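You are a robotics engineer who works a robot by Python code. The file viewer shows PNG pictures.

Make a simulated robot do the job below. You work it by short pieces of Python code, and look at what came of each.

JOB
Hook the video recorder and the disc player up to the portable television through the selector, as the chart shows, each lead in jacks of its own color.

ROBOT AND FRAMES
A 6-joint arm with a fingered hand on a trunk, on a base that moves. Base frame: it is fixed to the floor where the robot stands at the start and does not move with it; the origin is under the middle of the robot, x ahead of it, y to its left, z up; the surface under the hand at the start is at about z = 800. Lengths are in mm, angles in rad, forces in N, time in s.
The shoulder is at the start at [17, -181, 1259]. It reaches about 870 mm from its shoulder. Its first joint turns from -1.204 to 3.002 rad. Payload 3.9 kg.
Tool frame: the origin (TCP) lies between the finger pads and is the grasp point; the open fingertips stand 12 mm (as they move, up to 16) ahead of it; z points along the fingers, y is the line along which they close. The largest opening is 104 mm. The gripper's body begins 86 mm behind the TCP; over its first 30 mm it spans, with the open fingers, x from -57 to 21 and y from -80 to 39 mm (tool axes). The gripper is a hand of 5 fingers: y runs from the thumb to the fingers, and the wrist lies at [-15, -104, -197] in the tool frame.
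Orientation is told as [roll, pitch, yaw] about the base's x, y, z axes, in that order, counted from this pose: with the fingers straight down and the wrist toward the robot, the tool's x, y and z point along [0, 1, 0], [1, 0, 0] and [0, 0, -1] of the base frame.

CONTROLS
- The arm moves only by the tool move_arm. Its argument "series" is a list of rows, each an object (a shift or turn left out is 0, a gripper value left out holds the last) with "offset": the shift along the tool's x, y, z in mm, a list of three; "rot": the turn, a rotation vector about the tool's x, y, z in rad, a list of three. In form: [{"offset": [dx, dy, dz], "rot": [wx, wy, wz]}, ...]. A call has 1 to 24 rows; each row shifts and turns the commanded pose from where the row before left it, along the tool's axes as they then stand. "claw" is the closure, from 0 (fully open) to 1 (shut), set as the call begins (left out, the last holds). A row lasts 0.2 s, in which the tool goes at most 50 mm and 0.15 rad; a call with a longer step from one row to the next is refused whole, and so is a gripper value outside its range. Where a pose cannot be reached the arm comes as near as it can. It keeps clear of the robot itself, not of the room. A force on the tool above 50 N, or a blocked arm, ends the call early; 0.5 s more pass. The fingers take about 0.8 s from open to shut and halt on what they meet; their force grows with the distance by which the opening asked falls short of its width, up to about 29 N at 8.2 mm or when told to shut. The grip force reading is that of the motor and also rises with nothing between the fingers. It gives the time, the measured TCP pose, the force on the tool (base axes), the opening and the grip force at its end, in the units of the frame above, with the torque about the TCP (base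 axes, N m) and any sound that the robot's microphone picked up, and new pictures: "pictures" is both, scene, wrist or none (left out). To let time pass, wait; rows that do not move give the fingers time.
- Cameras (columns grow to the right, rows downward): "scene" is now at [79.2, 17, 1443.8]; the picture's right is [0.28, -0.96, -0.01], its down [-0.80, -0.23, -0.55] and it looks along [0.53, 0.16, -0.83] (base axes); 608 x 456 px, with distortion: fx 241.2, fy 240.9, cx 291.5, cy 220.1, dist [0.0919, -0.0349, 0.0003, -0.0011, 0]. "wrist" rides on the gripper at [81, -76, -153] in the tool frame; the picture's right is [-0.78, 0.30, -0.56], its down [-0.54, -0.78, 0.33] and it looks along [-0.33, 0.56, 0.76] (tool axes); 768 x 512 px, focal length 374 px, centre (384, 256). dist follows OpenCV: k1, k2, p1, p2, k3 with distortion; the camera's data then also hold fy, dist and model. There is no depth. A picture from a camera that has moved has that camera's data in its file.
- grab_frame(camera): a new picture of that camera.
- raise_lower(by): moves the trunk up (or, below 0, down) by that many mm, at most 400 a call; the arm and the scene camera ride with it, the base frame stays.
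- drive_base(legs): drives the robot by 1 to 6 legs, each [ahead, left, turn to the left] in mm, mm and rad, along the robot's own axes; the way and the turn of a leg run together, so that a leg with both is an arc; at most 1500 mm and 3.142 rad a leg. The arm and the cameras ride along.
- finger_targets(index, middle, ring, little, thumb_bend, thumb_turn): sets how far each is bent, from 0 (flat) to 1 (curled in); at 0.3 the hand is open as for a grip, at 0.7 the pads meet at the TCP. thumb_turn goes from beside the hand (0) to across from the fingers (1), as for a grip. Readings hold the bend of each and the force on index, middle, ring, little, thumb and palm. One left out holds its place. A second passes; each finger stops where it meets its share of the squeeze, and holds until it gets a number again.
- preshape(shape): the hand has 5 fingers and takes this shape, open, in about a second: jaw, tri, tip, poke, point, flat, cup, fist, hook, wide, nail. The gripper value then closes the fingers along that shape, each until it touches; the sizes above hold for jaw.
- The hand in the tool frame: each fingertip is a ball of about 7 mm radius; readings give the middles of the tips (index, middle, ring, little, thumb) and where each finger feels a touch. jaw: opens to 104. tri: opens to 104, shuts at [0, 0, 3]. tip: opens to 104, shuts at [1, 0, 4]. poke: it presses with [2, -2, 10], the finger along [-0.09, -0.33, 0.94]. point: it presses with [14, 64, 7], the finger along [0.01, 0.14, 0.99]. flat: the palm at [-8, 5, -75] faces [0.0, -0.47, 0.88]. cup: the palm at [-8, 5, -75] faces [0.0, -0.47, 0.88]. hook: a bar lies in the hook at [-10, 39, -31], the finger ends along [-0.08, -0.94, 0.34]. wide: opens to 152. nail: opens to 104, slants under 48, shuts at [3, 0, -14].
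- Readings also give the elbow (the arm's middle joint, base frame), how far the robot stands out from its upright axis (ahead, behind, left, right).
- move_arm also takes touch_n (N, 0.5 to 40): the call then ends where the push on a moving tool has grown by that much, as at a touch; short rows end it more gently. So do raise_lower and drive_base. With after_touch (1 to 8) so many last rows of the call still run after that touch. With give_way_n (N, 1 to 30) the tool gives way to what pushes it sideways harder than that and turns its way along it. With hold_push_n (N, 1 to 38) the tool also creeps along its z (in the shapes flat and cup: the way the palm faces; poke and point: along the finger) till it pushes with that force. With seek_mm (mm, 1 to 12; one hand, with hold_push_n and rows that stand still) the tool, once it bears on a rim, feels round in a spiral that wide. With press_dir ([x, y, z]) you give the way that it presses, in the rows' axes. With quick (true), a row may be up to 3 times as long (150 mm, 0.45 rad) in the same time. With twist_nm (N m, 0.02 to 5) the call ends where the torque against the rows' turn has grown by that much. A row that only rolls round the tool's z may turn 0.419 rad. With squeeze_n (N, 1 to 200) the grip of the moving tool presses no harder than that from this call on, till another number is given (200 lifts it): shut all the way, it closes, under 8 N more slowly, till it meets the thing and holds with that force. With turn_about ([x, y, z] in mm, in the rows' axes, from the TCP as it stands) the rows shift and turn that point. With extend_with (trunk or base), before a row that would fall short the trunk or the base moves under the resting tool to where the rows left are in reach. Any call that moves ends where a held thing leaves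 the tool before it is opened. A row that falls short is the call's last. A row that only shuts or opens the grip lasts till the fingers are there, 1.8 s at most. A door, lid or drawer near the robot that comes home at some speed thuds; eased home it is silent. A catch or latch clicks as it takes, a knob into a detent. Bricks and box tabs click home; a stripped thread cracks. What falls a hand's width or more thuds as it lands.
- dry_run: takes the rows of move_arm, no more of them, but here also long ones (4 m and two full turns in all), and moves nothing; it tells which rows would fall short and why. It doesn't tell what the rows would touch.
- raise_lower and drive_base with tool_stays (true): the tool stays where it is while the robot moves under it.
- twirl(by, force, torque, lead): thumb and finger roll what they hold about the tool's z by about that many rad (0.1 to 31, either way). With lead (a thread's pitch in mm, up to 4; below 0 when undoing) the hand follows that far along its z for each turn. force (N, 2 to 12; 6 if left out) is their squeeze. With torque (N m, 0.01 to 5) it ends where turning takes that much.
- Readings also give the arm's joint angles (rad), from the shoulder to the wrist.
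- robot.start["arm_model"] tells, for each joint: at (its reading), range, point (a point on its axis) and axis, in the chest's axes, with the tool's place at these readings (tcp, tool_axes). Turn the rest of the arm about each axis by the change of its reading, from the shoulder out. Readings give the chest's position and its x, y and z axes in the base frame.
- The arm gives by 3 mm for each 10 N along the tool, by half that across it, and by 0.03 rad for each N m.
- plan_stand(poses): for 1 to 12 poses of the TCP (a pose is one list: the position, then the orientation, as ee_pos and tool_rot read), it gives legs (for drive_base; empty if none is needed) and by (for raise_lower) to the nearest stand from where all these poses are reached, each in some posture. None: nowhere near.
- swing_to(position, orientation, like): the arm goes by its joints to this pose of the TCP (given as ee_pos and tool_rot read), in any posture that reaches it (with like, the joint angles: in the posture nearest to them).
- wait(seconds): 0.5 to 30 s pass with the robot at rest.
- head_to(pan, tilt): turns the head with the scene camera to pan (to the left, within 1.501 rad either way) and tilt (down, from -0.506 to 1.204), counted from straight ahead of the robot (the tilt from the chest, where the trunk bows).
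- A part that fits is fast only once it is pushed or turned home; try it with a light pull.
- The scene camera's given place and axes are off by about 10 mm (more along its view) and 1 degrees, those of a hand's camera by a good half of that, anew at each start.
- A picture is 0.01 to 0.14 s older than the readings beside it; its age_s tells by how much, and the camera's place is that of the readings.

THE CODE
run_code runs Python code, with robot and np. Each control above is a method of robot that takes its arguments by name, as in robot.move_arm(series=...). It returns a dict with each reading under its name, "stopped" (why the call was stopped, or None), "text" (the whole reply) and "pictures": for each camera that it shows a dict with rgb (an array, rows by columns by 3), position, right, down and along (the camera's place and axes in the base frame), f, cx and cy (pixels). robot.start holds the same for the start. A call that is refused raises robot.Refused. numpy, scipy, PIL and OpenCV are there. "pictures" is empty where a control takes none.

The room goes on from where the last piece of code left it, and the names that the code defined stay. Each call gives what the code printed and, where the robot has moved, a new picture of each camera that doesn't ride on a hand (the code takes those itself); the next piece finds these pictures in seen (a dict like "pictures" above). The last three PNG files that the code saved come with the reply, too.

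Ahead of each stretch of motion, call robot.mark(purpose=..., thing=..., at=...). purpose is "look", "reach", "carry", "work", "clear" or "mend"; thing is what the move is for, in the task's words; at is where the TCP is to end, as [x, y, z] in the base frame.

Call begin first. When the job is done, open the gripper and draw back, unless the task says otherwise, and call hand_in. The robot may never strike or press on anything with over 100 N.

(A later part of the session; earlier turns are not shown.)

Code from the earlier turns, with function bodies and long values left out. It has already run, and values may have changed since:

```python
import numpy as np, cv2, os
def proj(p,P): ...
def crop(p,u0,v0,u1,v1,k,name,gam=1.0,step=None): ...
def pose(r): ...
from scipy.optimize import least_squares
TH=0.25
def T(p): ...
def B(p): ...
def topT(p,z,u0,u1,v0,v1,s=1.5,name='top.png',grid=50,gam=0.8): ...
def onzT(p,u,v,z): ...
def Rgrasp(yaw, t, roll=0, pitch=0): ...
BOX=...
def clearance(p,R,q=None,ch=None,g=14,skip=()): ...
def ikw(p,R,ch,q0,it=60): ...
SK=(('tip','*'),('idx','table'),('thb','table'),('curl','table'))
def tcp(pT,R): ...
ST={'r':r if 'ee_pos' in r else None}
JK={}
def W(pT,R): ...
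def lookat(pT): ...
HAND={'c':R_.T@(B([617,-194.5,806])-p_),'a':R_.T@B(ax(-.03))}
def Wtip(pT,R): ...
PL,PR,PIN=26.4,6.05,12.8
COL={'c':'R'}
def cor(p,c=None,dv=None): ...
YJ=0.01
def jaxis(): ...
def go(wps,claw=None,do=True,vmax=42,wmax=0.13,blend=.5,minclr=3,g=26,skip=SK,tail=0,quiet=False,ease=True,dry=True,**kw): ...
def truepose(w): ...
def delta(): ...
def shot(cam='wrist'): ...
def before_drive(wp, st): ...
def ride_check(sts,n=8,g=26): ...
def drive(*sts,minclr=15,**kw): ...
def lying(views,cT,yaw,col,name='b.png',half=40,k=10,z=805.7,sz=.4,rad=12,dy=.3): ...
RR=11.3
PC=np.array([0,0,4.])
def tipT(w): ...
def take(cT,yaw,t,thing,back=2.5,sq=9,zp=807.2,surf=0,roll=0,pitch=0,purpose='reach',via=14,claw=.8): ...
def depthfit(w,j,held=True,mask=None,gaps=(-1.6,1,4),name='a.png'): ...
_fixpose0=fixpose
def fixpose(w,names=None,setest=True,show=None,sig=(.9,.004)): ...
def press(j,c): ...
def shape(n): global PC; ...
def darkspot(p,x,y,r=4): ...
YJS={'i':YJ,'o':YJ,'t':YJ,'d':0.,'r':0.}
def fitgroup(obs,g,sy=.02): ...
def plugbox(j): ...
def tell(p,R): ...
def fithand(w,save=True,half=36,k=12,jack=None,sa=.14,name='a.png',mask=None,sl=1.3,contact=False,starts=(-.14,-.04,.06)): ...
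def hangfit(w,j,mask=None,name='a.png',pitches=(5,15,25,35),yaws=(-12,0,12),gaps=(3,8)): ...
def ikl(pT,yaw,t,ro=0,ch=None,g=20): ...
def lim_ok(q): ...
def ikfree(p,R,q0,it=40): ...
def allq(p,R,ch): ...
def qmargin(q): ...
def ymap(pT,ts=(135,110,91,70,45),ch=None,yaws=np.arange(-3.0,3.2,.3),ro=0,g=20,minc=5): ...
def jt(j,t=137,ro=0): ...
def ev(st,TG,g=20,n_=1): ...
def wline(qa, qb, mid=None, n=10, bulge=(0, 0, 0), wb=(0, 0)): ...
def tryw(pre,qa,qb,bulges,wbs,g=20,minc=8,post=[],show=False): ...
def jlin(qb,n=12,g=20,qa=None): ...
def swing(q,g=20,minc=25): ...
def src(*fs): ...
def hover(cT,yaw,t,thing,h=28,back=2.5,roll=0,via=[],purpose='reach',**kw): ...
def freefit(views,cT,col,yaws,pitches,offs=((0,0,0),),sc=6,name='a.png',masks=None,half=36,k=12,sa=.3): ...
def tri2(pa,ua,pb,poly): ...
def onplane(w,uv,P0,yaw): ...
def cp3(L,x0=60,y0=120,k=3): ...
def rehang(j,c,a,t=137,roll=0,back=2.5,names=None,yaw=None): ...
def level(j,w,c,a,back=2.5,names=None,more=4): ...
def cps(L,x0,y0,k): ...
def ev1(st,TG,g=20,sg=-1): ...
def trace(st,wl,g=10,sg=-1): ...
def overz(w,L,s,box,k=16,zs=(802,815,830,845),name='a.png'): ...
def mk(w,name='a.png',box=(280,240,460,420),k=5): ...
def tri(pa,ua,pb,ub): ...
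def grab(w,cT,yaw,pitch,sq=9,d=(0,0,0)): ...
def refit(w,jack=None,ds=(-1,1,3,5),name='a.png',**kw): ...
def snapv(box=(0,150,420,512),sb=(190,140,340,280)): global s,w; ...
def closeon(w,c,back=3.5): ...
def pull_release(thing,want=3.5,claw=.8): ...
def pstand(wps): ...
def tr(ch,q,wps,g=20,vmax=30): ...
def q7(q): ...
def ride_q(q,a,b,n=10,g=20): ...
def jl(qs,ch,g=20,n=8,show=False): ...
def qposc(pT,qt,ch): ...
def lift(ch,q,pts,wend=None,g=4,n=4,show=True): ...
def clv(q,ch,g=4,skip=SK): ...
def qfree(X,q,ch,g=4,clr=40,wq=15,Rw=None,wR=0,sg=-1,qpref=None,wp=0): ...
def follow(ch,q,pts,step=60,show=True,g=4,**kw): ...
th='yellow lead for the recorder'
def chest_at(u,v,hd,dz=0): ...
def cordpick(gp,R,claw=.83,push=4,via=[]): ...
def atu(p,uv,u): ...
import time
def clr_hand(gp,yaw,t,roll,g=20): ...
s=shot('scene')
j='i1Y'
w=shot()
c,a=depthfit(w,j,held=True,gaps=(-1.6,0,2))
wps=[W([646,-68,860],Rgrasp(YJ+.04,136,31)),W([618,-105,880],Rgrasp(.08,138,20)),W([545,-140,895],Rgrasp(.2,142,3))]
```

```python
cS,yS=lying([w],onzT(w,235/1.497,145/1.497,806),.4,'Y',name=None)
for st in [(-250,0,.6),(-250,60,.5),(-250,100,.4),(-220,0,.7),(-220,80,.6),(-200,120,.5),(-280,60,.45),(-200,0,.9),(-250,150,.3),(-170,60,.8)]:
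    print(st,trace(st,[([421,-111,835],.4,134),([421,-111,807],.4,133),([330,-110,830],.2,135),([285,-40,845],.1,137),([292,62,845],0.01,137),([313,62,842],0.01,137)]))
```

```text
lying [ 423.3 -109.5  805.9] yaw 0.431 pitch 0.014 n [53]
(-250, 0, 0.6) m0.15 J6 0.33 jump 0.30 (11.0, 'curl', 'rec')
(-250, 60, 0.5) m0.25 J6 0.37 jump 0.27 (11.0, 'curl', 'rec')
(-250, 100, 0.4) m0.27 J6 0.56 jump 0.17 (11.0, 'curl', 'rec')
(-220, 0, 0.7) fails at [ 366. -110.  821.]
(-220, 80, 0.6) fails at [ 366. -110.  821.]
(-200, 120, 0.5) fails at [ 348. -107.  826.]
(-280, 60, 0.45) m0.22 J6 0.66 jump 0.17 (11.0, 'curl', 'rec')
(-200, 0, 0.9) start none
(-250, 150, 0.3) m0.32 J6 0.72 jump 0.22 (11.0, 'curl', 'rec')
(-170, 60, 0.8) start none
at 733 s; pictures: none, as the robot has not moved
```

```python
WL=[([421,-111,835],.4,134),([421,-111,807],.4,133),([330,-110,830],.2,135),([285,-40,845],.1,137),([292,62,845],0.01,137),([313,62,842],0.01,137)]
import itertools
t0=time.time()
for st in itertools.product((-160,-210,-260),(0,70,140),(.15,.3,.45)):
    r_=trace(st,WL)
    if r_[0]=='m': print(st,r_)
print(time.time()-t0)
```

```text
(-160, 0, 0.45) m-0.29 J6 0.56 jump 0.16 (11.0, 'curl', 'rec')
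(-160, 70, 0.15) m-0.34 J6 1.05 jump 0.12 (11.0, 'curl', 'rec')
(-160, 70, 0.3) m-0.16 J6 0.66 jump 0.15 (11.0, 'curl', 'rec')
(-160, 140, 0.15) m-0.00 J6 0.84 jump 0.13 (11.0, 'curl', 'rec')
(-160, 140, 0.3) m0.23 J6 0.23 jump 0.45 (11.0, 'curl', 'rec')
(-210, 0, 0.3) m-0.32 J6 1.01 jump 0.13 (11.0, 'curl', 'rec')
(-210, 0, 0.45) m-0.15 J6 0.68 jump 0.14 (11.0, 'curl', 'rec')
(-210, 70, 0.15) m-0.23 J6 1.13 jump 0.15 (11.0, 'curl', 'rec')
(-210, 70, 0.3) m-0.06 J6 0.82 jump 0.14 (11.0, 'curl', 'rec')
(-210, 70, 0.45) m0.16 J6 0.32 jump 0.31 (11.0, 'curl', 'rec')
(-210, 140, 0.15) m0.04 J6 1.00 jump 0.18 (11.0, 'curl', 'rec')
(-210, 140, 0.3) m0.26 J6 0.56 jump 0.17 (11.0, 'curl', 'rec')
(-260, 0, 0.15) m-0.31 J6 1.16 jump 0.19 (11.0, 'curl', 'rec')
(-260, 0, 0.3) m-0.17 J6 1.06 jump 0.16 (11.0, 'curl', 'rec')
(-260, 0, 0.45) m-0.01 J6 0.79 jump 0.14 (11.0, 'curl', 'rec')
(-260, 70, 0.15) m-0.12 J6 1.18 jump 0.25 (11.0, 'curl', 'rec')
(-260, 70, 0.3) m0.04 J6 0.94 jump 0.18 (11.0, 'curl', 'rec')
(-260, 70, 0.45) m0.23 J6 0.55 jump 0.18 (11.0, 'curl', 'rec')
(-260, 140, 0.3) m0.29 J6 0.79 jump 0.26 (11.0, 'curl', 'rec')
(-260, 140, 0.45) m0.46 J6 0.21 jump 0.50 (11.0, 'curl', 'rec')
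5.3329596519470215
at 733 s; pictures: none, as the robot has not moved
```

```python
stR=(-235,125,.35);print(trace(stR,WL))
def staycheck(wp,sts,q=None,g=22,dz=0,n=6):
    x,y,h0=ST['r']['robot x, y, heading'];a=np.r_[T([x,y,0])[:2],h0-TH];q=np.array(ST['r']['joint angles']) if q is None else q
    for st in sts:
        for k in np.linspace(0,1,n):
            s_=a+(np.array(st[:3])-a)*k;ch_=chest_at(*s_,dz);q,e=ikw(*wp,ch_,q,it=150);print(s_.round(2),round(e,1),q[[0,1,3,4,5,6]].round(2),round(qmargin(q),2),clearance(*wp,q,ch_,g,SK)[0])
        a=np.array(st[:3])
wp=W([445,-122,868],Rgrasp(.35,142,0));staycheck(wp,[stR])
```

```text
m0.28 J6 0.56 jump 0.17 (11.0, 'curl', 'rec')
[-20.37  -0.16   0.31] 0.0 [-0.24  0.84  2.18  1.28 -0.94 -1.52] 0.33 (30.0, 'curl', 'chart')
[-63.3   24.87   0.31] 0.0 [-0.14  0.89  2.03  1.42 -0.96 -1.63] 0.49 (30.0, 'curl', 'chart')
[-106.22   49.9     0.32] 0.0 [-0.01  0.89  1.84  1.52 -1.04 -1.75] 0.67 (30.0, 'curl', 'chart')
[-149.15   74.93    0.33] 0.0 [ 0.15  0.85  1.63  1.56 -1.16 -1.87] 0.85 (30.0, 'curl', 'chart')
[-192.07   99.97    0.34] 0.0 [ 0.33  0.8   1.38  1.54 -1.28 -2.  ] 0.73 (30.0, 'curl', 'chart')
[-235.    125.      0.35] 0.0 [ 0.58  0.74  1.03  1.47 -1.4  -2.18] 0.6 (30.0, 'curl', 'chart')
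at 733 s; pictures: none, as the robot has not moved
```

```python
robot.mark(purpose='reach',thing=th+', its free plug',at=tcp([421,-111,807],Rgrasp(.43,133)).tolist())
r=go([wp],g=22)
r=drive(stR,tool_stays=True)
ST['est']=pose(ST['r'])
print(ST['r']['head pan, tilt'])
w=shot();crop(w,0,0,768,512,1.4,'a.png',.8)
```

```text
rows 4 ik err 0.0 jump 0.11 q end [-0.22  0.82  0.    2.18  1.27 -0.97 -1.52] [(30.0, 'curl', 'chart', 3), (40.0, 'curl', 'rec', 3), (111.0, 'palm', 'table', 3), (122.0, 'thb', 'p_oY', 0)]
t 733.8 | pinch [ 446.1 -123.3  869.6] F [ 0.2 -1.   0. ] gap 22.3 grip 0.2 ff [0.1, 0.1, 0.0, 0.0, 0.0, 0.0] q [-0.21  0.8   2.18  1.24 -1.   -1.51]
   >> stops so far: 1
t 739.2 | pinch [ 449.3 -122.6  867.4] F [-0.5  0.5  0.4] gap 22.3 grip 0.1 ff [0.0, 0.0, 0.1, 0.1, 0.0, 0.0] q [ 0.58  0.73  1.05  1.44 -1.4  -2.16]
   >> stops so far: 1
   base [-233.  119.] 0.347
[-0.667, 0.789]
at 739 s; pictures: scene, a.png
```

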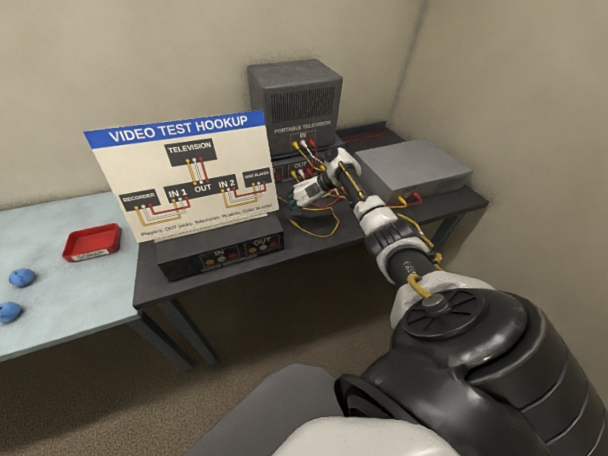

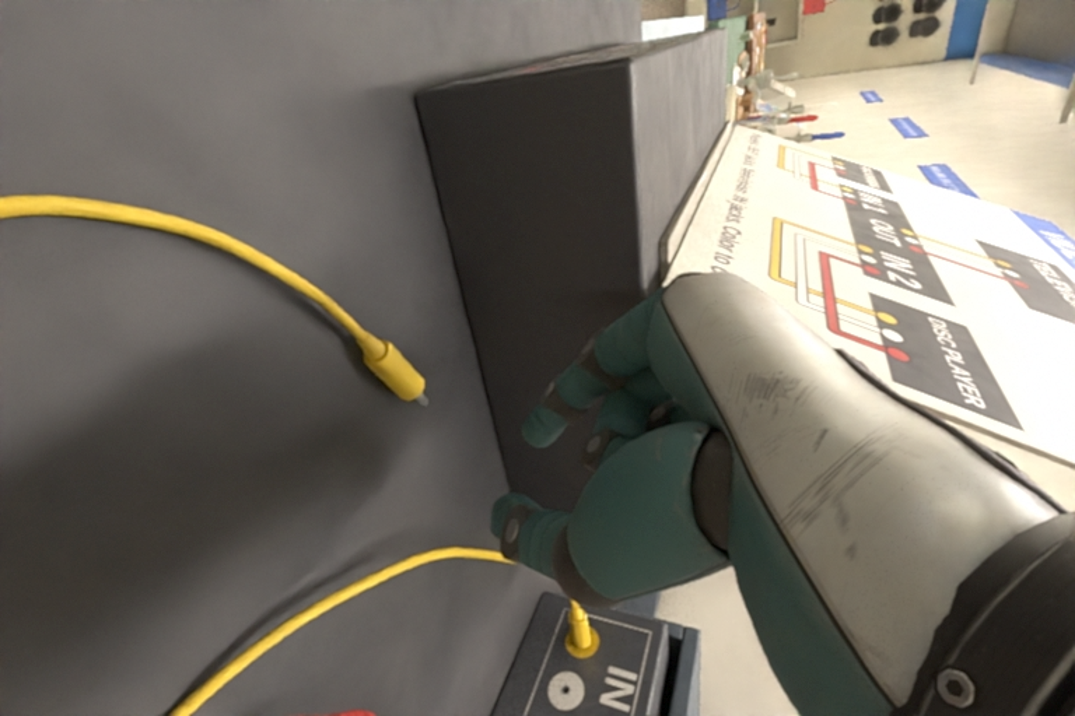

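```python
cS,yS=lying([w],cS,yS,'Y',name=None)
s=shot('scene');crop(s,190,225,300,280,10,'b.png',.7,step=10)
r=hover(cS,yS,134,th,h=24,vmax=20)
w1=shot();cS,yS=lying([w1,w],cS,yS,'Y',name='a.png')
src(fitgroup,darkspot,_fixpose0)
print({k_:JK[k_].round(1) for k_ in JK if k_[0]=='r'})
```

```text
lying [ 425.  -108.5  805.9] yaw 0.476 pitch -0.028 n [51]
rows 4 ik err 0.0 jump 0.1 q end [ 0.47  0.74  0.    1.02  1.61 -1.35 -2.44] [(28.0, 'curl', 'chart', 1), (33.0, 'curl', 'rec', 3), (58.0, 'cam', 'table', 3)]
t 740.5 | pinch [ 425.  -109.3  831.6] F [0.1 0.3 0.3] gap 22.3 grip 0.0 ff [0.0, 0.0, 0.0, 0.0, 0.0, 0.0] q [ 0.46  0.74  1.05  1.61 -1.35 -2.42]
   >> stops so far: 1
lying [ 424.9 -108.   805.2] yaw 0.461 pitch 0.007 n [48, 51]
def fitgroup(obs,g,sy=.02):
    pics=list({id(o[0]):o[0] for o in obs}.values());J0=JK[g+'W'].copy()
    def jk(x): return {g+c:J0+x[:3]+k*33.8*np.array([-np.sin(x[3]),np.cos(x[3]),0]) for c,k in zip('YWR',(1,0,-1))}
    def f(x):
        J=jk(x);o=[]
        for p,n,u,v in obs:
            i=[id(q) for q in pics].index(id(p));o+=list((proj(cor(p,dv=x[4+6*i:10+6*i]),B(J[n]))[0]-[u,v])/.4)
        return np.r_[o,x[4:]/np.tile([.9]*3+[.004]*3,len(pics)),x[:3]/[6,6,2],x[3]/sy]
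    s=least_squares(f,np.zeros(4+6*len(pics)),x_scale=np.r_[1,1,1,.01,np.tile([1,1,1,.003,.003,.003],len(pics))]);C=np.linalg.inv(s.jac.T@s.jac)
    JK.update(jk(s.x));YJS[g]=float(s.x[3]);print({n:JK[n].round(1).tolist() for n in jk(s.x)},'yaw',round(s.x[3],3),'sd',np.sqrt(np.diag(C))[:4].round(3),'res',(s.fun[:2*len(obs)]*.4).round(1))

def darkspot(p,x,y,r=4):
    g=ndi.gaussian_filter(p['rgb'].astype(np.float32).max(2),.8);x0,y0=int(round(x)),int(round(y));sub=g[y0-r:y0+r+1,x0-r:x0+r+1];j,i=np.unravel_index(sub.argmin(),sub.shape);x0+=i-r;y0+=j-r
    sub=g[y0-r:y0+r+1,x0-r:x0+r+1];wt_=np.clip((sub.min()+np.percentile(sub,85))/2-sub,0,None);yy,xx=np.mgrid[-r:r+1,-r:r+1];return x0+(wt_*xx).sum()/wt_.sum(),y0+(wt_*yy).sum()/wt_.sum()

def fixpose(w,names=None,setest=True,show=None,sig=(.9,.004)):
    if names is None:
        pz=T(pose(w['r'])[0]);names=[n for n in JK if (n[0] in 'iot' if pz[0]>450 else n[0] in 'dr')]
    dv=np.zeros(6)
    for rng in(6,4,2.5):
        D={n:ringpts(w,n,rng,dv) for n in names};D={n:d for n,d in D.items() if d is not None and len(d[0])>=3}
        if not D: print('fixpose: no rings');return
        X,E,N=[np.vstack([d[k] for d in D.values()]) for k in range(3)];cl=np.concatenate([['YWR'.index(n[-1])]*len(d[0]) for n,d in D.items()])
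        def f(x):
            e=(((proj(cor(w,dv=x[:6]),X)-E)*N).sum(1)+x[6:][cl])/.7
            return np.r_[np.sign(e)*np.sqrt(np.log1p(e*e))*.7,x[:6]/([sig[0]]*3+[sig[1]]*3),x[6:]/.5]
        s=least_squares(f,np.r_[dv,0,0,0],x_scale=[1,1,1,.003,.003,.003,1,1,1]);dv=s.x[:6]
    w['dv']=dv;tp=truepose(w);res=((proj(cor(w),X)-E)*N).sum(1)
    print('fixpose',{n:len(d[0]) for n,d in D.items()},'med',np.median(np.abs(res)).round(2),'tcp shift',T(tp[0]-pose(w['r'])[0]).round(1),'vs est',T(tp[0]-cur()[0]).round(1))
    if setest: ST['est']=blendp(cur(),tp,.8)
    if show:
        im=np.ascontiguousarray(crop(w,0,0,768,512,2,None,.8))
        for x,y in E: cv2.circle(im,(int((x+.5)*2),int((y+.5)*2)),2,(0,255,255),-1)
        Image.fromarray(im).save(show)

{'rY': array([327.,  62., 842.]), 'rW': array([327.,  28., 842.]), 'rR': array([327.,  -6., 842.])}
at 741 s; pictures: scene, b.png, a.png
```

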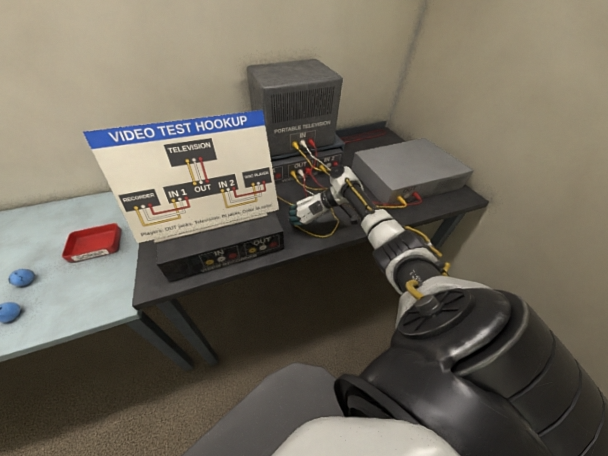

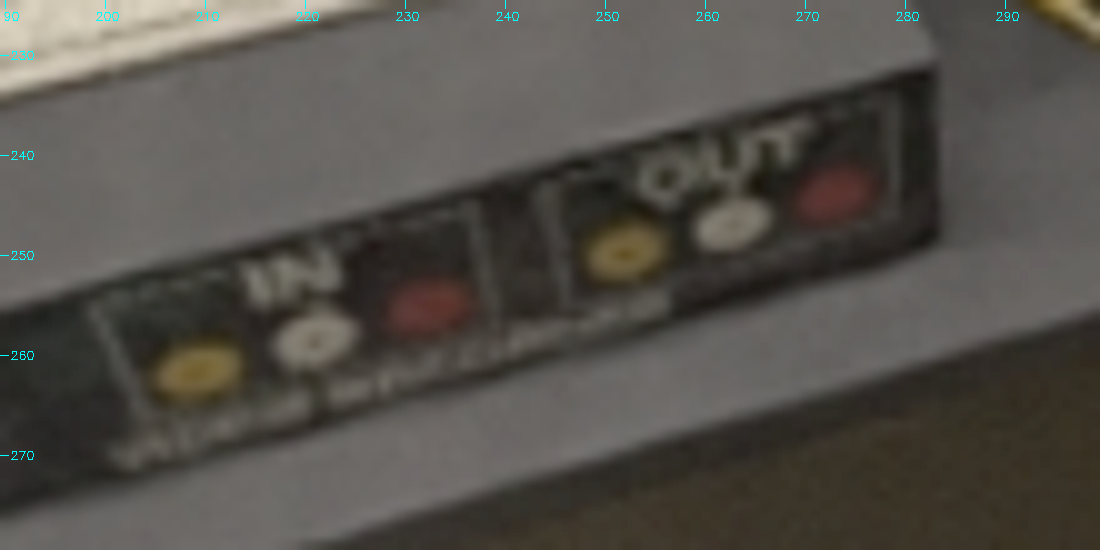

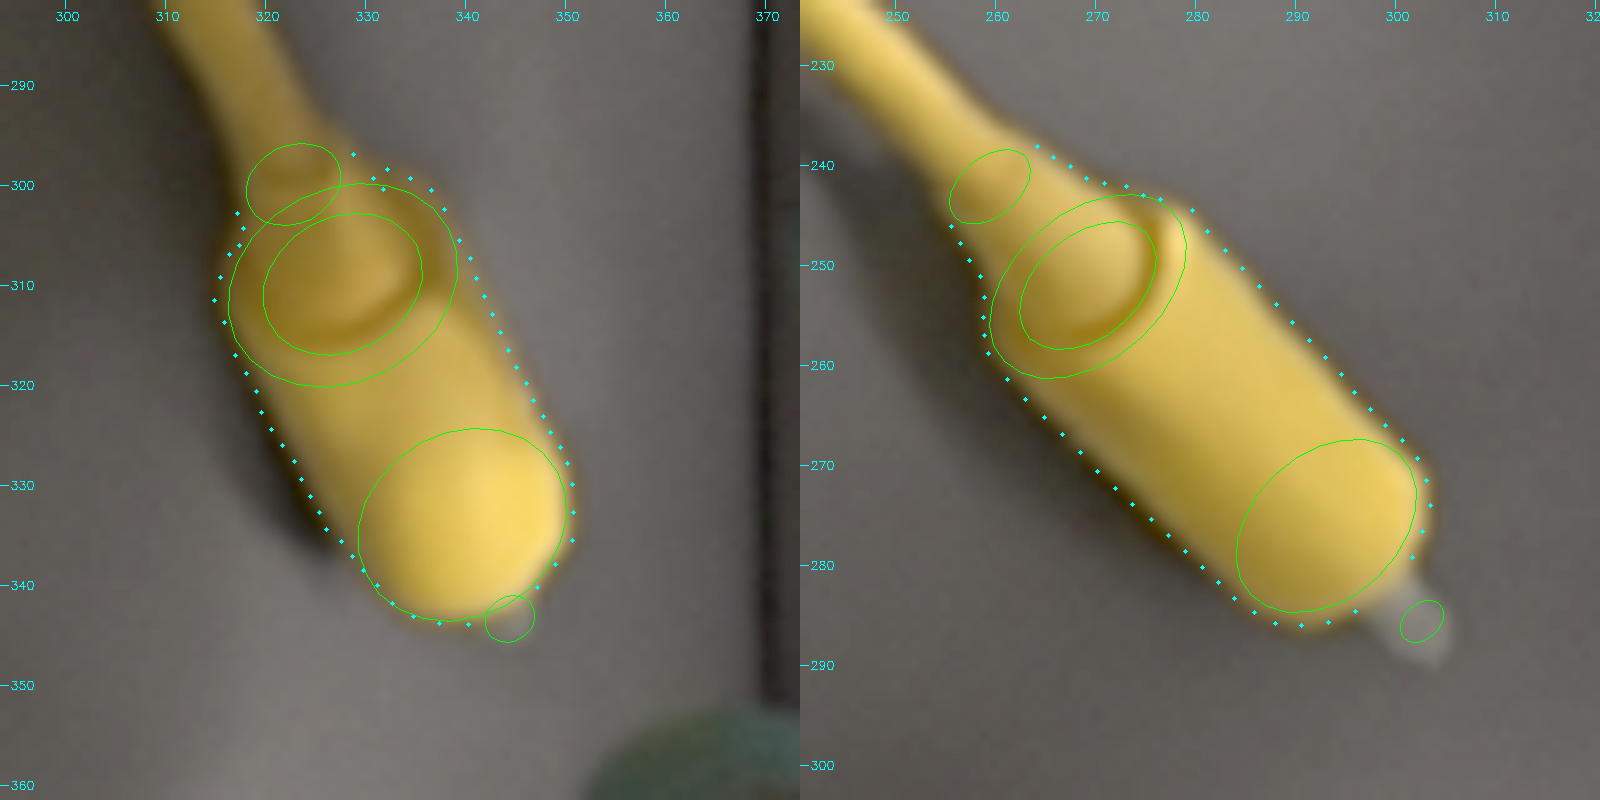

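```python
print([atu(s,x,y,327).round(1) for x,y in [(251.7,249.4),(262.3,246.4),(272.7,243.4)]],[onzT(s,x,y,842).round(1) for x,y in [(251.7,249.4),(262.3,246.4),(272.7,243.4)]],onzT(s,283.5,249,799.5).round(0),onzT(s,283,230.5,893).round(0))
r=take(cS,yS,132.5,th,back=2.8,zp=807.0,via=10)
print(r['fingertips'])
```

```text
Traceback (most recent call last):
  File "code460", line 1, in <module>
    print([atu(s,x,y,327).round(1) for x,y in [(251.7,249.4),(262.3,246.4),(272.7,243.4)]],[onzT(s,x,y,842).round(1) for x,y in [(251.7,249.4),(262.3,246.4),(272.7,243.4)]],onzT(s,283.5,249,799.5).round(0),onzT(s,283,230.5,893).round(0))
           ~~~^^^^^^^^^^^
TypeError: atu() takes 3 positional arguments but 4 were given
at 741 s; pictures: none, as the robot has not moved
```

```python
print([onzT(s,x,y,842).round(1) for x,y in [(251.7,249.4),(262.3,246.4),(272.7,243.4)]],onzT(s,283.5,249,799.5).round(0),onzT(s,283,230.5,893).round(0))
r=take(cS,yS,132.5,th,back=2.8,zp=807.0,via=10)
print(r['fingertips'])
```

```text
[array([327.2,  62.7, 842. ]), array([327.8,  28.4, 842. ]), array([328.6,  -6.1, 842. ])] [326. -41. 800.] [328. -42. 893.]
t 741.5 | pinch [ 421.6 -110.5  806.9] F [ 1.1 -0.2  1.5] gap 22.3 grip 0.1 ff [1.4, 0.1, 0.1, 0.1, 0.6, 0.0] q [ 0.45  0.72  0.99  1.62 -1.31 -2.5 ]
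   >> touch: [[2.4, 18.2, 11.7], -, -, -, [3.3, -21.5, 11.9]]
   >> stops so far: 1
t 742.6 | pinch [ 420.2 -109.2  807.6] F [-2.1  3.   6.5] gap 4.7 grip 8.9 ff [11.0, 0.0, 0.0, 0.0, 4.6, 0.0] q [ 0.46  0.71  0.98  1.63 -1.31 -2.51]
   >> touch: [[2.0, 12.0, 9.9], -, -, -, [1.4, -5.7, 4.0]]
   >> stops so far: 1
hand [ 0.7 -0.6  8.5] [-0.68  0.    0.74] (3.5, 2.8)
[[-0.4, 12.7, 5.5], [-8.5, -4.3, -47.8], [-25.0, -6.7, -56.0], [-36.6, -7.9, -61.8], [0.5, -9.9, 2.8]]
at 743 s; pictures: scene
```

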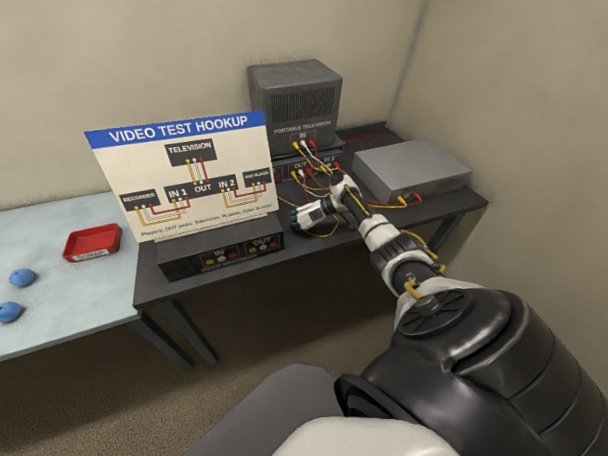

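```python
Rr=Rgrasp(YJ,137)
robot.mark(purpose='carry',thing=th+', to recorder OUT',at=Wtip(JK['rY']-8*jaxis(),Rr)[0].tolist())
wps=[W([421,-109.5,810],Rgrasp(yS,132.5)),W([408,-114,816],Rgrasp(yS-.03,133.5))]
r=go(wps,g=12,vmax=4,wmax=.06,tail=1,minclr=0,quiet=True);print(r['fingertips'])
w=shot();COL.update(c='Y',ring=False);fithand(w,sl=2);crop(w,0,0,768,512,1.4,'b.png',.8)
```

```text
t 745.3 | pinch [ 405.4 -116.1  816.7] F [ 0.1 -0.7  0.3] gap 5.4 grip 3.9 ff [4.5, 0.0, 0.0, 0.0, 4.5, 0.1] q [ 0.34  0.77  1.15  1.68 -1.25 -2.41]
   >> touch: [[1.1, 5.3, 4.7], -, -, -, [1.7, -6.7, 4.2]]
   >> stops so far: 1
   miss [-2.6 -2.1  0.6]
[[1.7, 11.5, 5.1], [-7.5, -2.6, -55.9], [-25.3, -5.1, -63.8], [-36.7, -5.5, -69.6], [-0.1, -11.5, 3.4]]
   starts [(np.float64(32.3), [26.0, 13.3, -3.4]), (np.float64(32.5), [26.2, 13.2, -3.2]), (np.float64(32.6), [26.3, 13.1, -3.2])]
in hand c [-0.5 -0.   9.1] a [-0.685  0.028  0.728] out,ahead (3.1, 4.0) | yaw,pitch [26.7 -0.1] n [21, 4, 2, 8, 0]
at 745 s; pictures: scene, a.png, b.png
```

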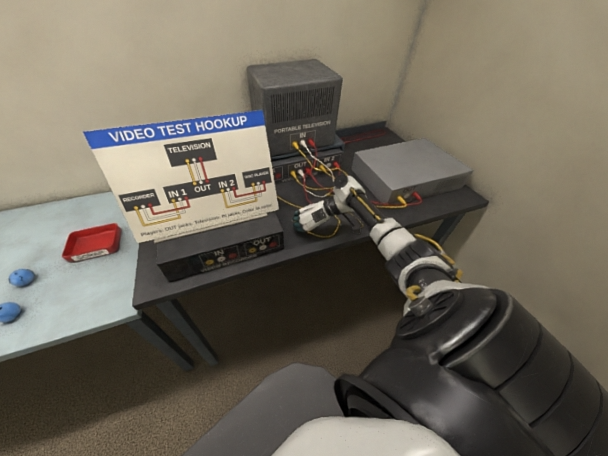

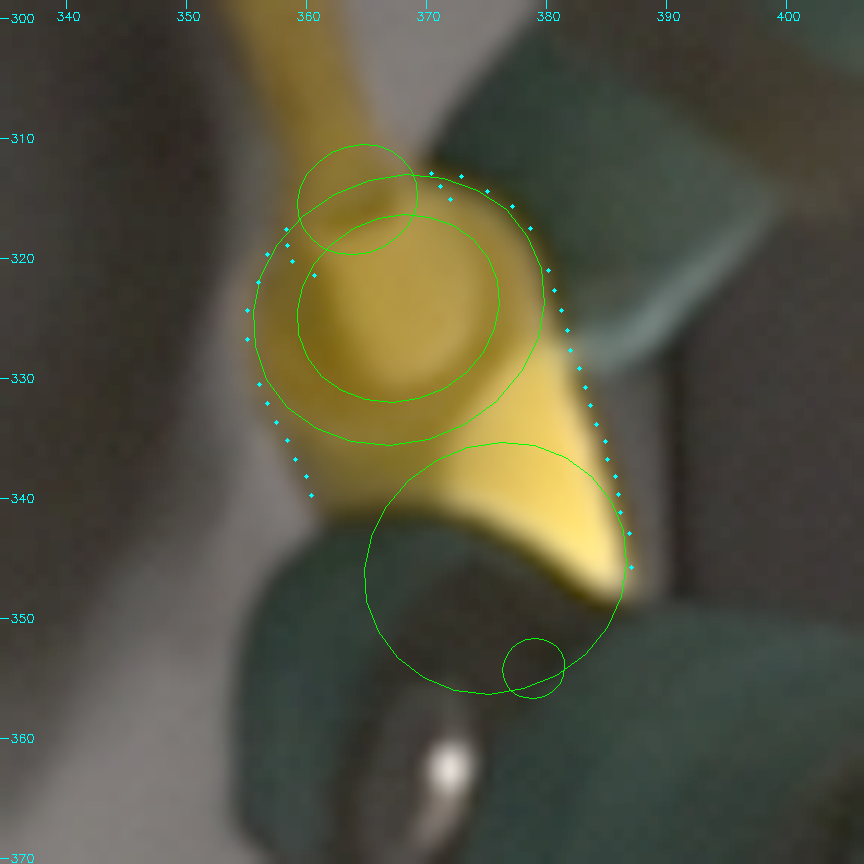

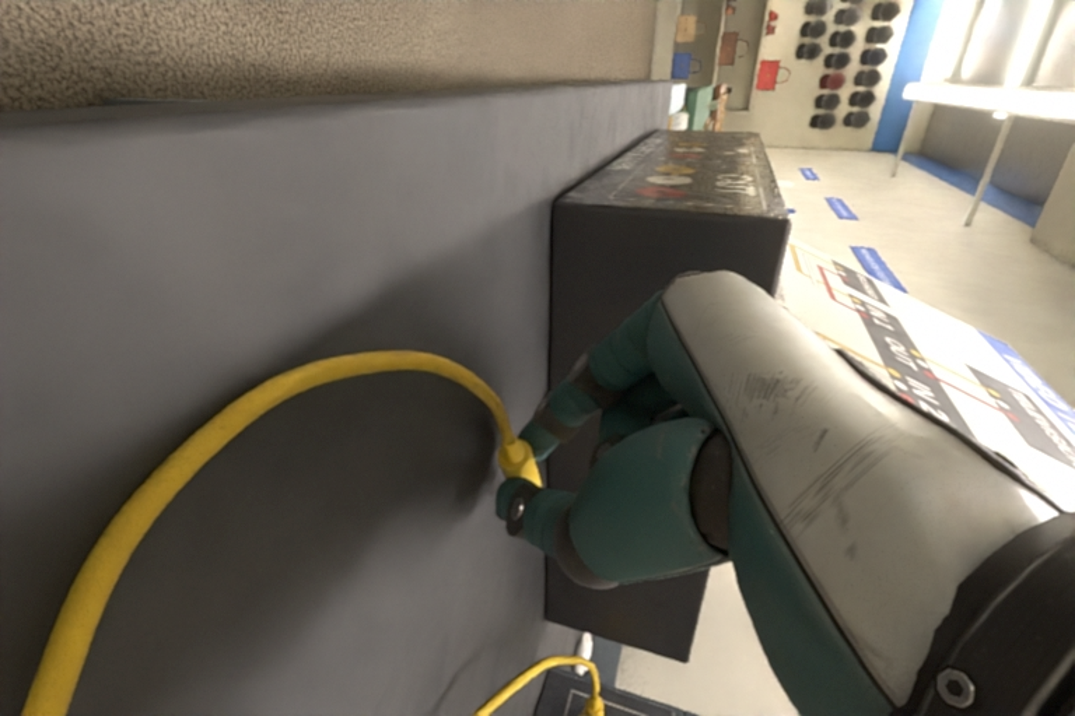

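```python
wps=[W([345,-112,822],Rgrasp(.3,135)),W([296,-88,832],Rgrasp(.14,136)),W([283,-40,840],Rgrasp(.06,136))]
r=go(wps,g=12,vmax=15,wmax=.06,tail=1,minclr=5)
wA=shot();crop(wA,0,0,768,512,1.5,'a.png',.8)
s=shot('scene');crop(s,220,170,370,300,7,'b.png',.7)
```

```text
rows 13 ik err 0.0 jump 0.17 q end [-0.33  0.8   0.    2.07  1.   -0.64 -1.33] [(27.0, 'curl', 'rec', 4), (44.0, 'cam', 'table', 0), (44.0, 'curl', 'chart', 0)]
t 749.1 | pinch [282.1 -40.9 838.2] F [0.2 0.4 0.1] gap 5.4 grip 4.1 ff [4.2, 0.1, 0.1, 0.1, 4.3, 0.0] q [-0.34  0.8   2.08  0.98 -0.64 -1.32]
   >> touch: [[2.9, 5.8, 6.1], -, -, -, [1.7, -5.9, 4.2]]
   >> stops so far: 1
at 749 s; pictures: scene, a.png, b.png
```

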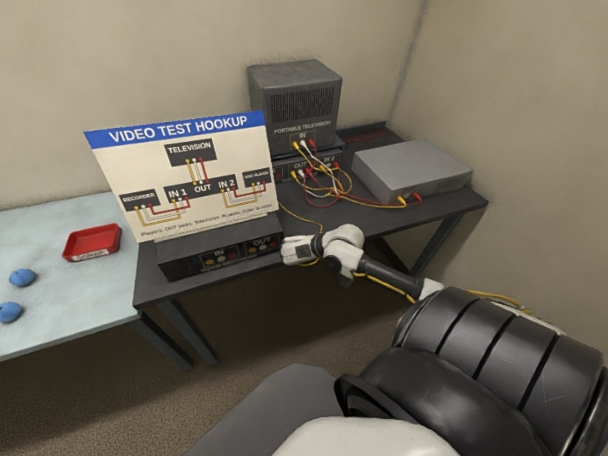

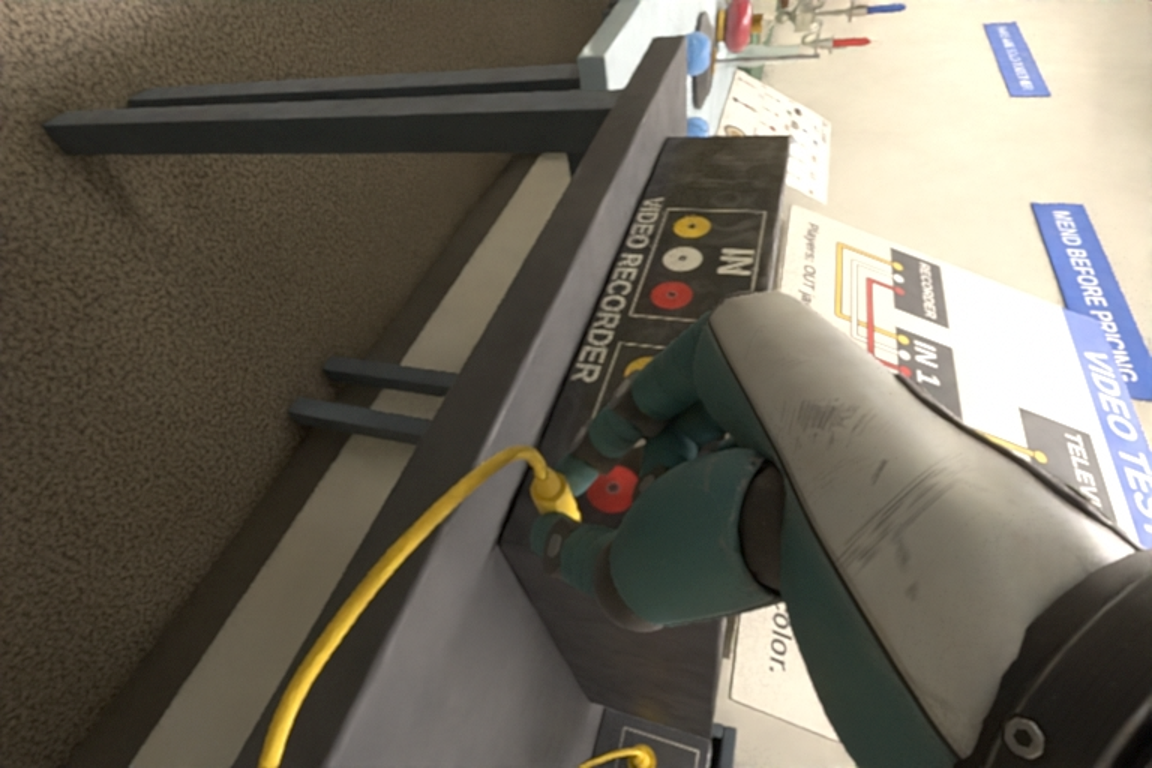

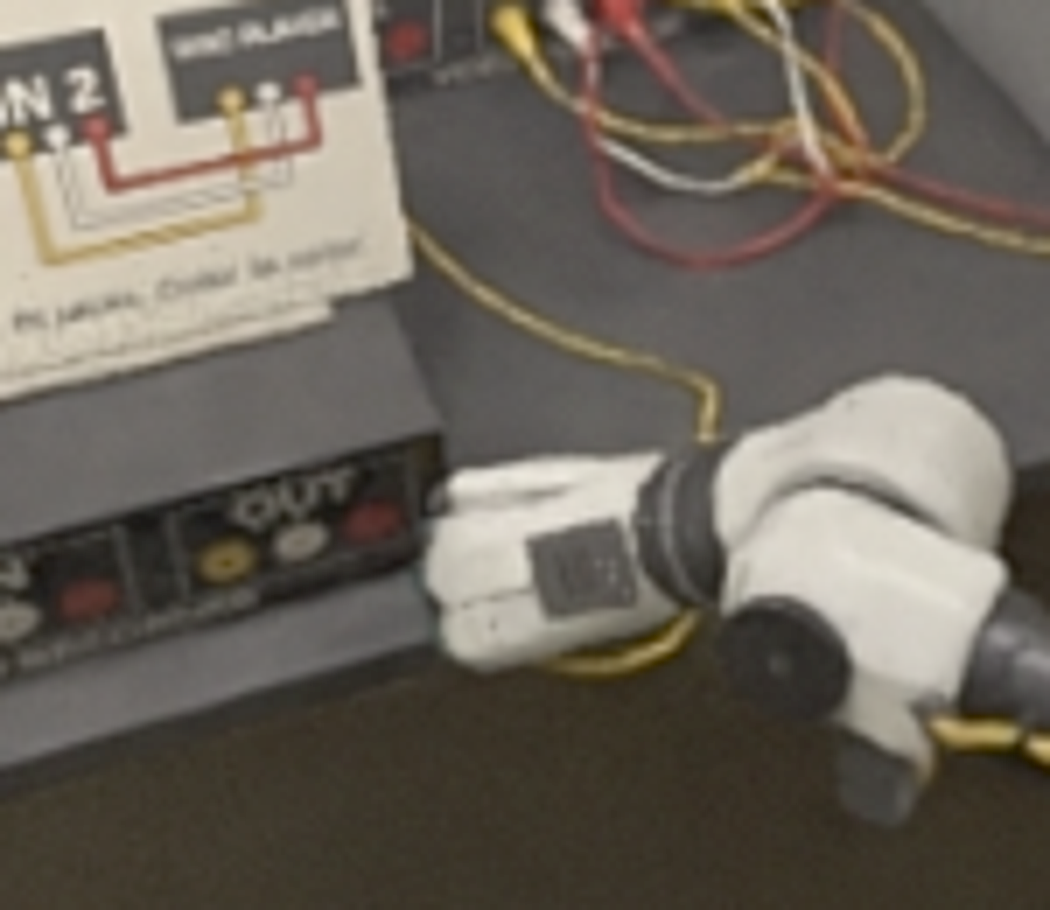

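```python
obA=[(wA,'rR',*darkspot(wA,409.3,324.7,3))];inA=[darkspot(wA,x/1.5,y/1.5,2) for x,y in [(671,295),(682,258),(692,226)]]
print(obA[0][2:],proj(cor(wA),B(JK['rR'])[None]),inA)
wps=[Wtip(JK['rY']+[-15,-45,1],Rgrasp(.05,136)),Wtip(JK['rY']+[-11,-3,1],Rgrasp(.03,136))]
r=go(wps,g=12,vmax=14,wmax=.06,tail=2,minclr=5)
w=shot();crop(w,150,130,600,512,2.5,'a.png',.8,step=20)
print([proj(cor(w),B(JK[n])[None])[0].round(1) for n in('rY','rW','rR')])
```

```text
(np.float64(408.0977709894983), np.float64(324.77437836998905)) [[410.537 324.518]] [(np.float64(447.3363756530294), np.float64(195.82660357869926)), (np.float64(454.55307182877533), np.float64(171.62304119348767)), (np.float64(460.95997153678525), np.float64(150.3733620722065))]
rows 9 ik err 0.0 jump 0.07 q end [-0.11  0.28  0.    2.09  0.64 -1.04 -1.4 ] [(37.0, 'curl', 'rec', 8), (97.0, 'palm', 'table', 0), (114.0, 'curl', 'chart', 7)]
t 751.4 | pinch [286.9  57.9 846.7] F [0.1 0.5 0.3] gap 5.4 grip 4.2 ff [4.0, 0.0, 0.1, 0.0, 4.1, 0.0] q [-0.11  0.28  2.1   0.63 -1.05 -1.4 ]
   >> touch: [[1.7, 5.5, 5.3], -, -, -, [1.9, -5.5, 3.5]]
   >> stops so far: 1
[array([384.3, 356.4]), array([366.1, 412.6]), array([344.1, 480.7])]
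at 751 s; pictures: scene, a.png
```

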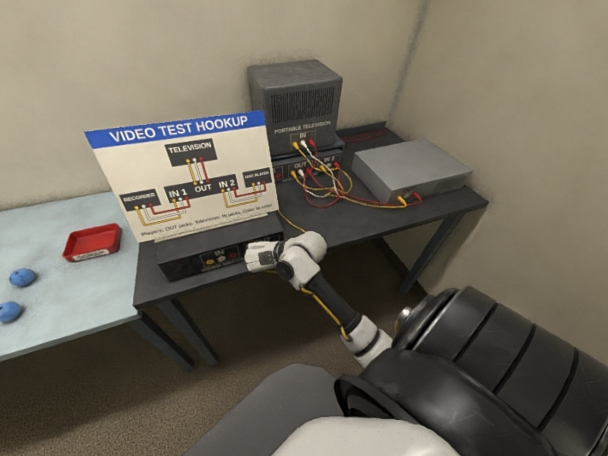

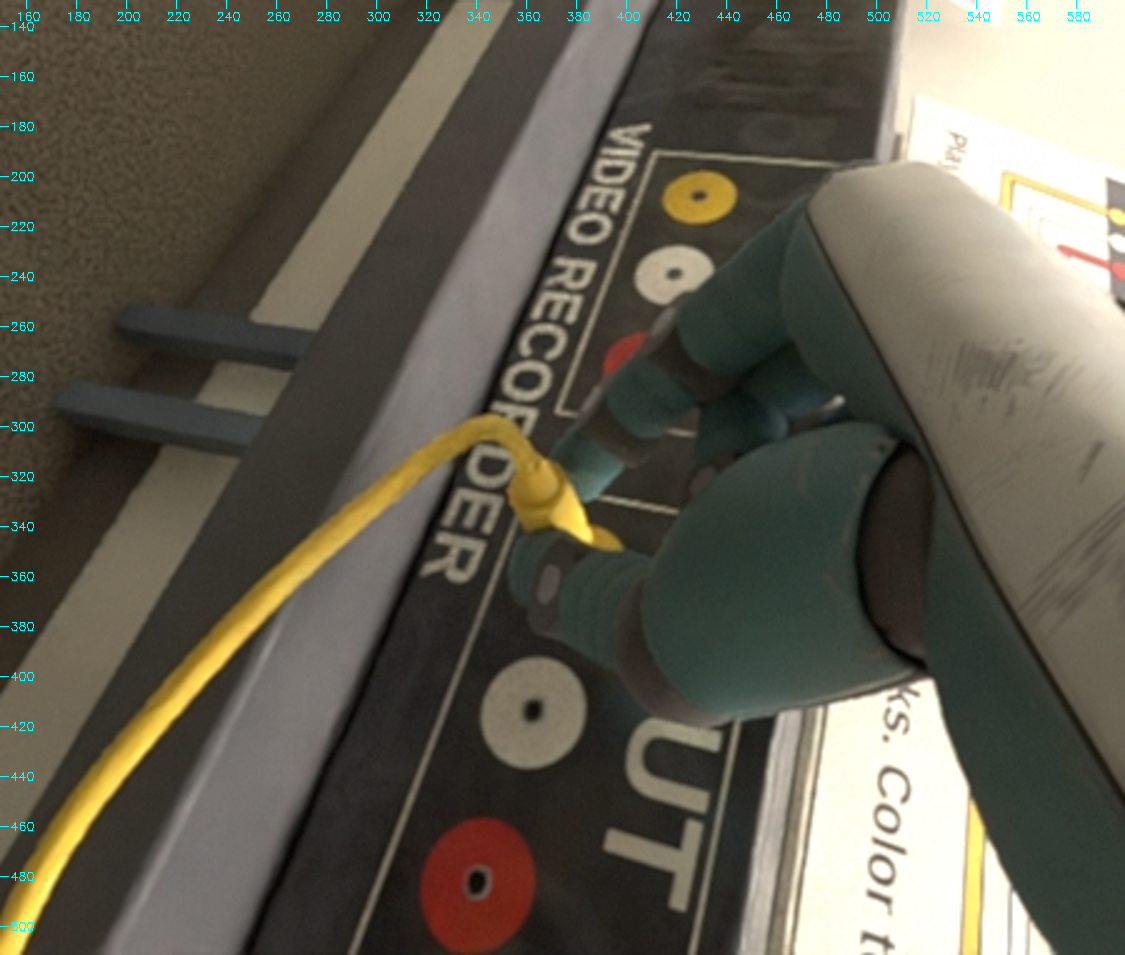

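```python
OB=[(wA,-1,0,*obA[0][2:])]+[(wA,k_,1,*p_) for k_,p_ in zip((-1,0,1),inA)]
OB+=[(w,0,0,*darkspot(w,363,413.5,5)),(w,-1,0,*darkspot(w,340.7,482,5)),(w,0,1,*darkspot(w,419.3,239,3)),(w,1,1,*darkspot(w,429,207.6,3))]
def fitrec(OB):
    pics=list({id(o[0]):o[0] for o in OB}.values());J0=np.array([327.,28,842])
    def pt(x,k_,g_): return J0+x[:3]+(k_*33.8+g_*(130+x[4]))*np.array([-np.sin(x[3]),np.cos(x[3]),0])
    def f(x):
        o=[]
        for p_,k_,g_,u_,v_ in OB:
            i=[id(q_) for q_ in pics].index(id(p_));o+=list((proj(cor(p_,dv=x[5+6*i:11+6*i]),B(pt(x,k_,g_)))[0]-[u_,v_])/.4)
        return np.r_[o,x[5:]/np.tile([.9]*3+[.004]*3,len(pics)),x[:3]/[6,6,2],x[3]/.03]
    s_=least_squares(f,np.zeros(5+6*len(pics)),x_scale=np.r_[1,1,1,.01,1,np.tile([1,1,1,.003,.003,.003],len(pics))]);C=np.linalg.inv(s_.jac.T@s_.jac)
    for n,k_ in zip('YWR',(1,0,-1)): JK['r'+n]=pt(s_.x,k_,0)
    YJS['r']=float(s_.x[3]);print({n:JK[n].round(1).tolist() for n in('rY','rW','rR')},'yaw',s_.x[3].round(3),'off',s_.x[4].round(1),'sd',np.sqrt(np.diag(C))[:4].round(3),'res',(s_.fun[:2*len(OB)]*.4).round(1))
fitrec(OB);print(YJS,YJ);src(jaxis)
COL.update(c='Y',ring=True);fixpose(w,names=['rW','rR']);fithand(w,jack='rY',sl=2)
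```

```text
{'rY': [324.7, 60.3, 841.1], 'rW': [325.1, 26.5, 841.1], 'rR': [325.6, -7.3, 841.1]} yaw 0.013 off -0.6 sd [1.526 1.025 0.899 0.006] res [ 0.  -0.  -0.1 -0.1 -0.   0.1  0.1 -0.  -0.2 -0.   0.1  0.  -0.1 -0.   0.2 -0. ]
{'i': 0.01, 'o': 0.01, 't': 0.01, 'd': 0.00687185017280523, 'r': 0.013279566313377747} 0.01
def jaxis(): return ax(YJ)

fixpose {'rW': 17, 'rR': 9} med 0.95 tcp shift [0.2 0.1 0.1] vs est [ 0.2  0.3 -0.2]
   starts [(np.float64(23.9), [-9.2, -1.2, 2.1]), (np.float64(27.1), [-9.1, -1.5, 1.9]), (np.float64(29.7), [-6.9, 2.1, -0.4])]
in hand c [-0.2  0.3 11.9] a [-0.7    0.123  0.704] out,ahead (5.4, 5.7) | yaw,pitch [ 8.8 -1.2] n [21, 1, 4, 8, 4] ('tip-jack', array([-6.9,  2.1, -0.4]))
at 751 s; pictures: a.png
```

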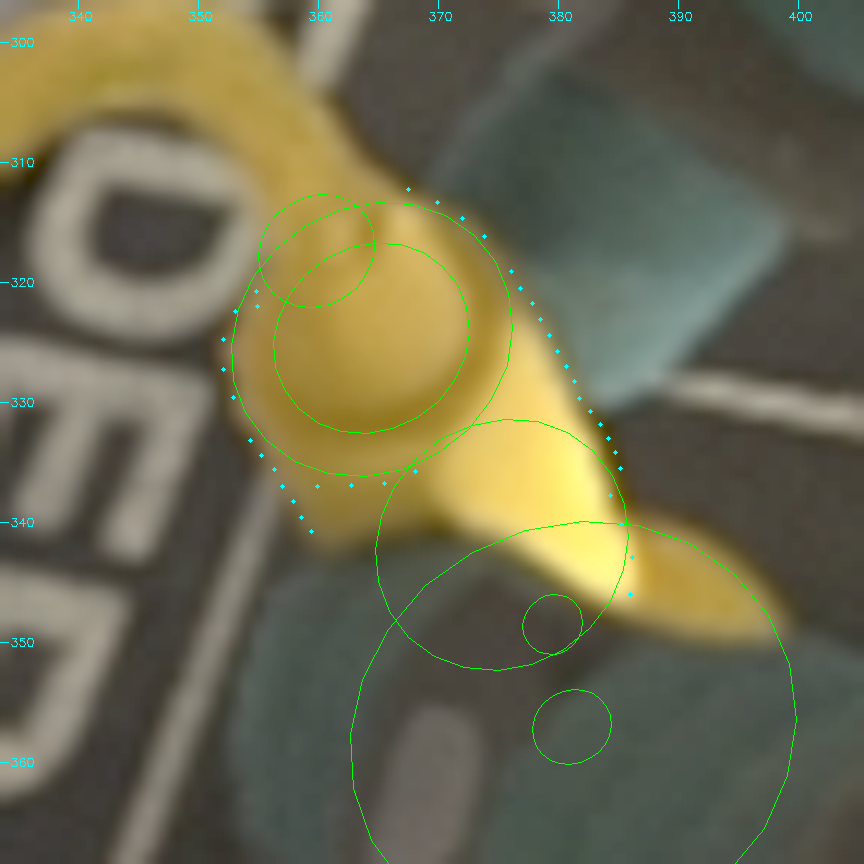

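```python
def twoface(w,rear,front,j=None,out=3.3,ahead=3.3,so=1.1,save=True,name='a.png'):
    p,R=truepose(w);cp=cor(w);ft=np.array(w['r']['fingertips']);ym=.5*((ft[0,1]-4.3)+(ft[4,1]+5.9))/2+.5*-.7
    def f(x):
        ct,at=x[:3],x[3:]/np.linalg.norm(x[3:]);c,a=p+R@ct,R@at;m=ct+at*((PC-ct)@at);n=np.array([at[2],0,-at[0]])
        uv=proj(cp,np.array([c-a*PL/2,c+a*PL/2]))
        return np.r_[(uv[0]-rear)/.5,(uv[1]-front)/.8,(m[1]-ym)/.5,((ct-PC)@at-ahead)/so,((ct-PC)@n-out)/so,(np.linalg.norm(x[3:])-1)*10]
    x=least_squares(f,np.r_[0,0,8.5,-.7,0,.7]).x;keep=dict(HAND);HAND.update(c=x[:3],a=x[3:]/np.linalg.norm(x[3:]));aT=T(R@HAND['a'])
    print('c',HAND['c'].round(1),'a',HAND['a'].round(3),delta(),'yaw,pitch',np.degrees([np.arctan2(aT[1],aT[0]),np.arcsin(aT[2])]).round(1),'tip-jack',(tipT(w)-JK[j]).round(1) if j else '')
    if not save: HAND.update(keep)
for fr in [(376,342.5),(376,346),(376,344.5)]: twoface(w,(364.3,324.7),fr,'rY')
crop(w,345,300,405,365,14,'a.png',1.0,step=5);print(RR)
```

```text
c [ 0.3 -0.3 10.3] a [-0.716  0.119  0.688] (4.7, 4.1) yaw,pitch [8.6 0.1] tip-jack [-8.3  1.3  1. ]
c [-0.4 -0.9 11. ] a [-0.738  0.044  0.674] (4.9, 4.9) yaw,pitch [4.3 1.5] tip-jack [-7.2 -1.1  1.6]
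c [-0.1 -0.7 10.7] a [-0.729  0.077  0.681] (4.8, 4.6) yaw,pitch [6.1 0.9] tip-jack [-7.6 -0.1  1.3]
11.3
at 751 s; pictures: a.png
```

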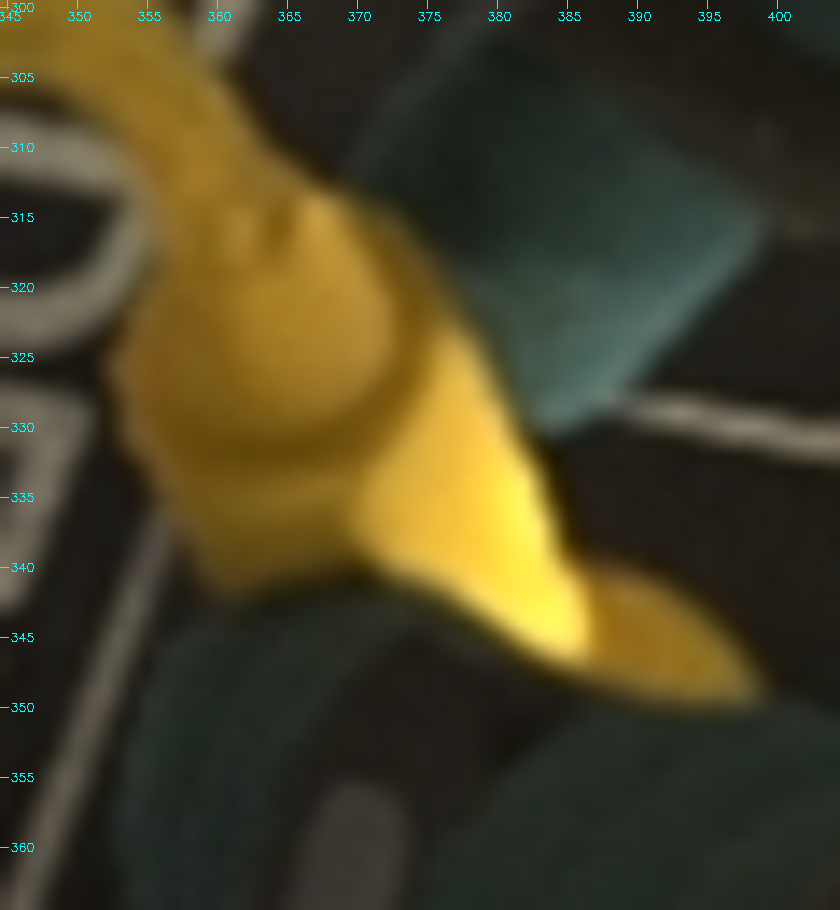

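```python
j='rY'
wp=Wtip(JK[j]+[-4,.2,.2],Rgrasp(-.035,135.5))
r=go([wp],g=12,vmax=3,wmax=.03,tail=2,quiet=True)
w=shot();fixpose(w,names=['rW','rR']);keep=dict(HAND)
HAND.update(c=np.array([0,-.5,9.8]),a=np.array([-.725,.07,.685]));fithand(w,jack=j,sl=1,starts=(0,.07,.14),save=False,name='b.png');HAND.update(keep)
crop(w,345,300,405,365,14,'a.png',1.0,step=5)
```

```text
t 752.7 | pinch [290.2  59.7 845.5] F [-0.6 -0.5  0.3] gap 5.4 grip 4.2 ff [4.1, 0.1, 0.1, 0.0, 4.2, 0.0] q [-0.1   0.21  2.09  0.53 -1.04 -1.37]
   >> touch: [[2.1, 6.3, 6.0], -, -, -, [1.9, -6.1, 4.2]]
   >> stops so far: 1
fixpose {'rW': 13, 'rR': 4} med 0.54 tcp shift [-0.2 -0.2 -0.8] vs est [-0.5 -0.6 -0.7]
   starts [(np.float64(24.3), [-5.1, -7.0, 7.4]), (np.float64(24.8), [-5.2, -6.6, 7.3]), (np.float64(28.0), [-6.1, -1.3, 2.2])]
in hand c [-0.   0.6  8.6] a [-0.763  0.     0.646] out,ahead (3.5, 3.0) | yaw,pitch [-2.1  4.1] n [22, 5, 3, 3, 7] ('tip-jack', array([-6.1, -1.3,  2.2]))
at 753 s; pictures: scene, b.png, a.png
```

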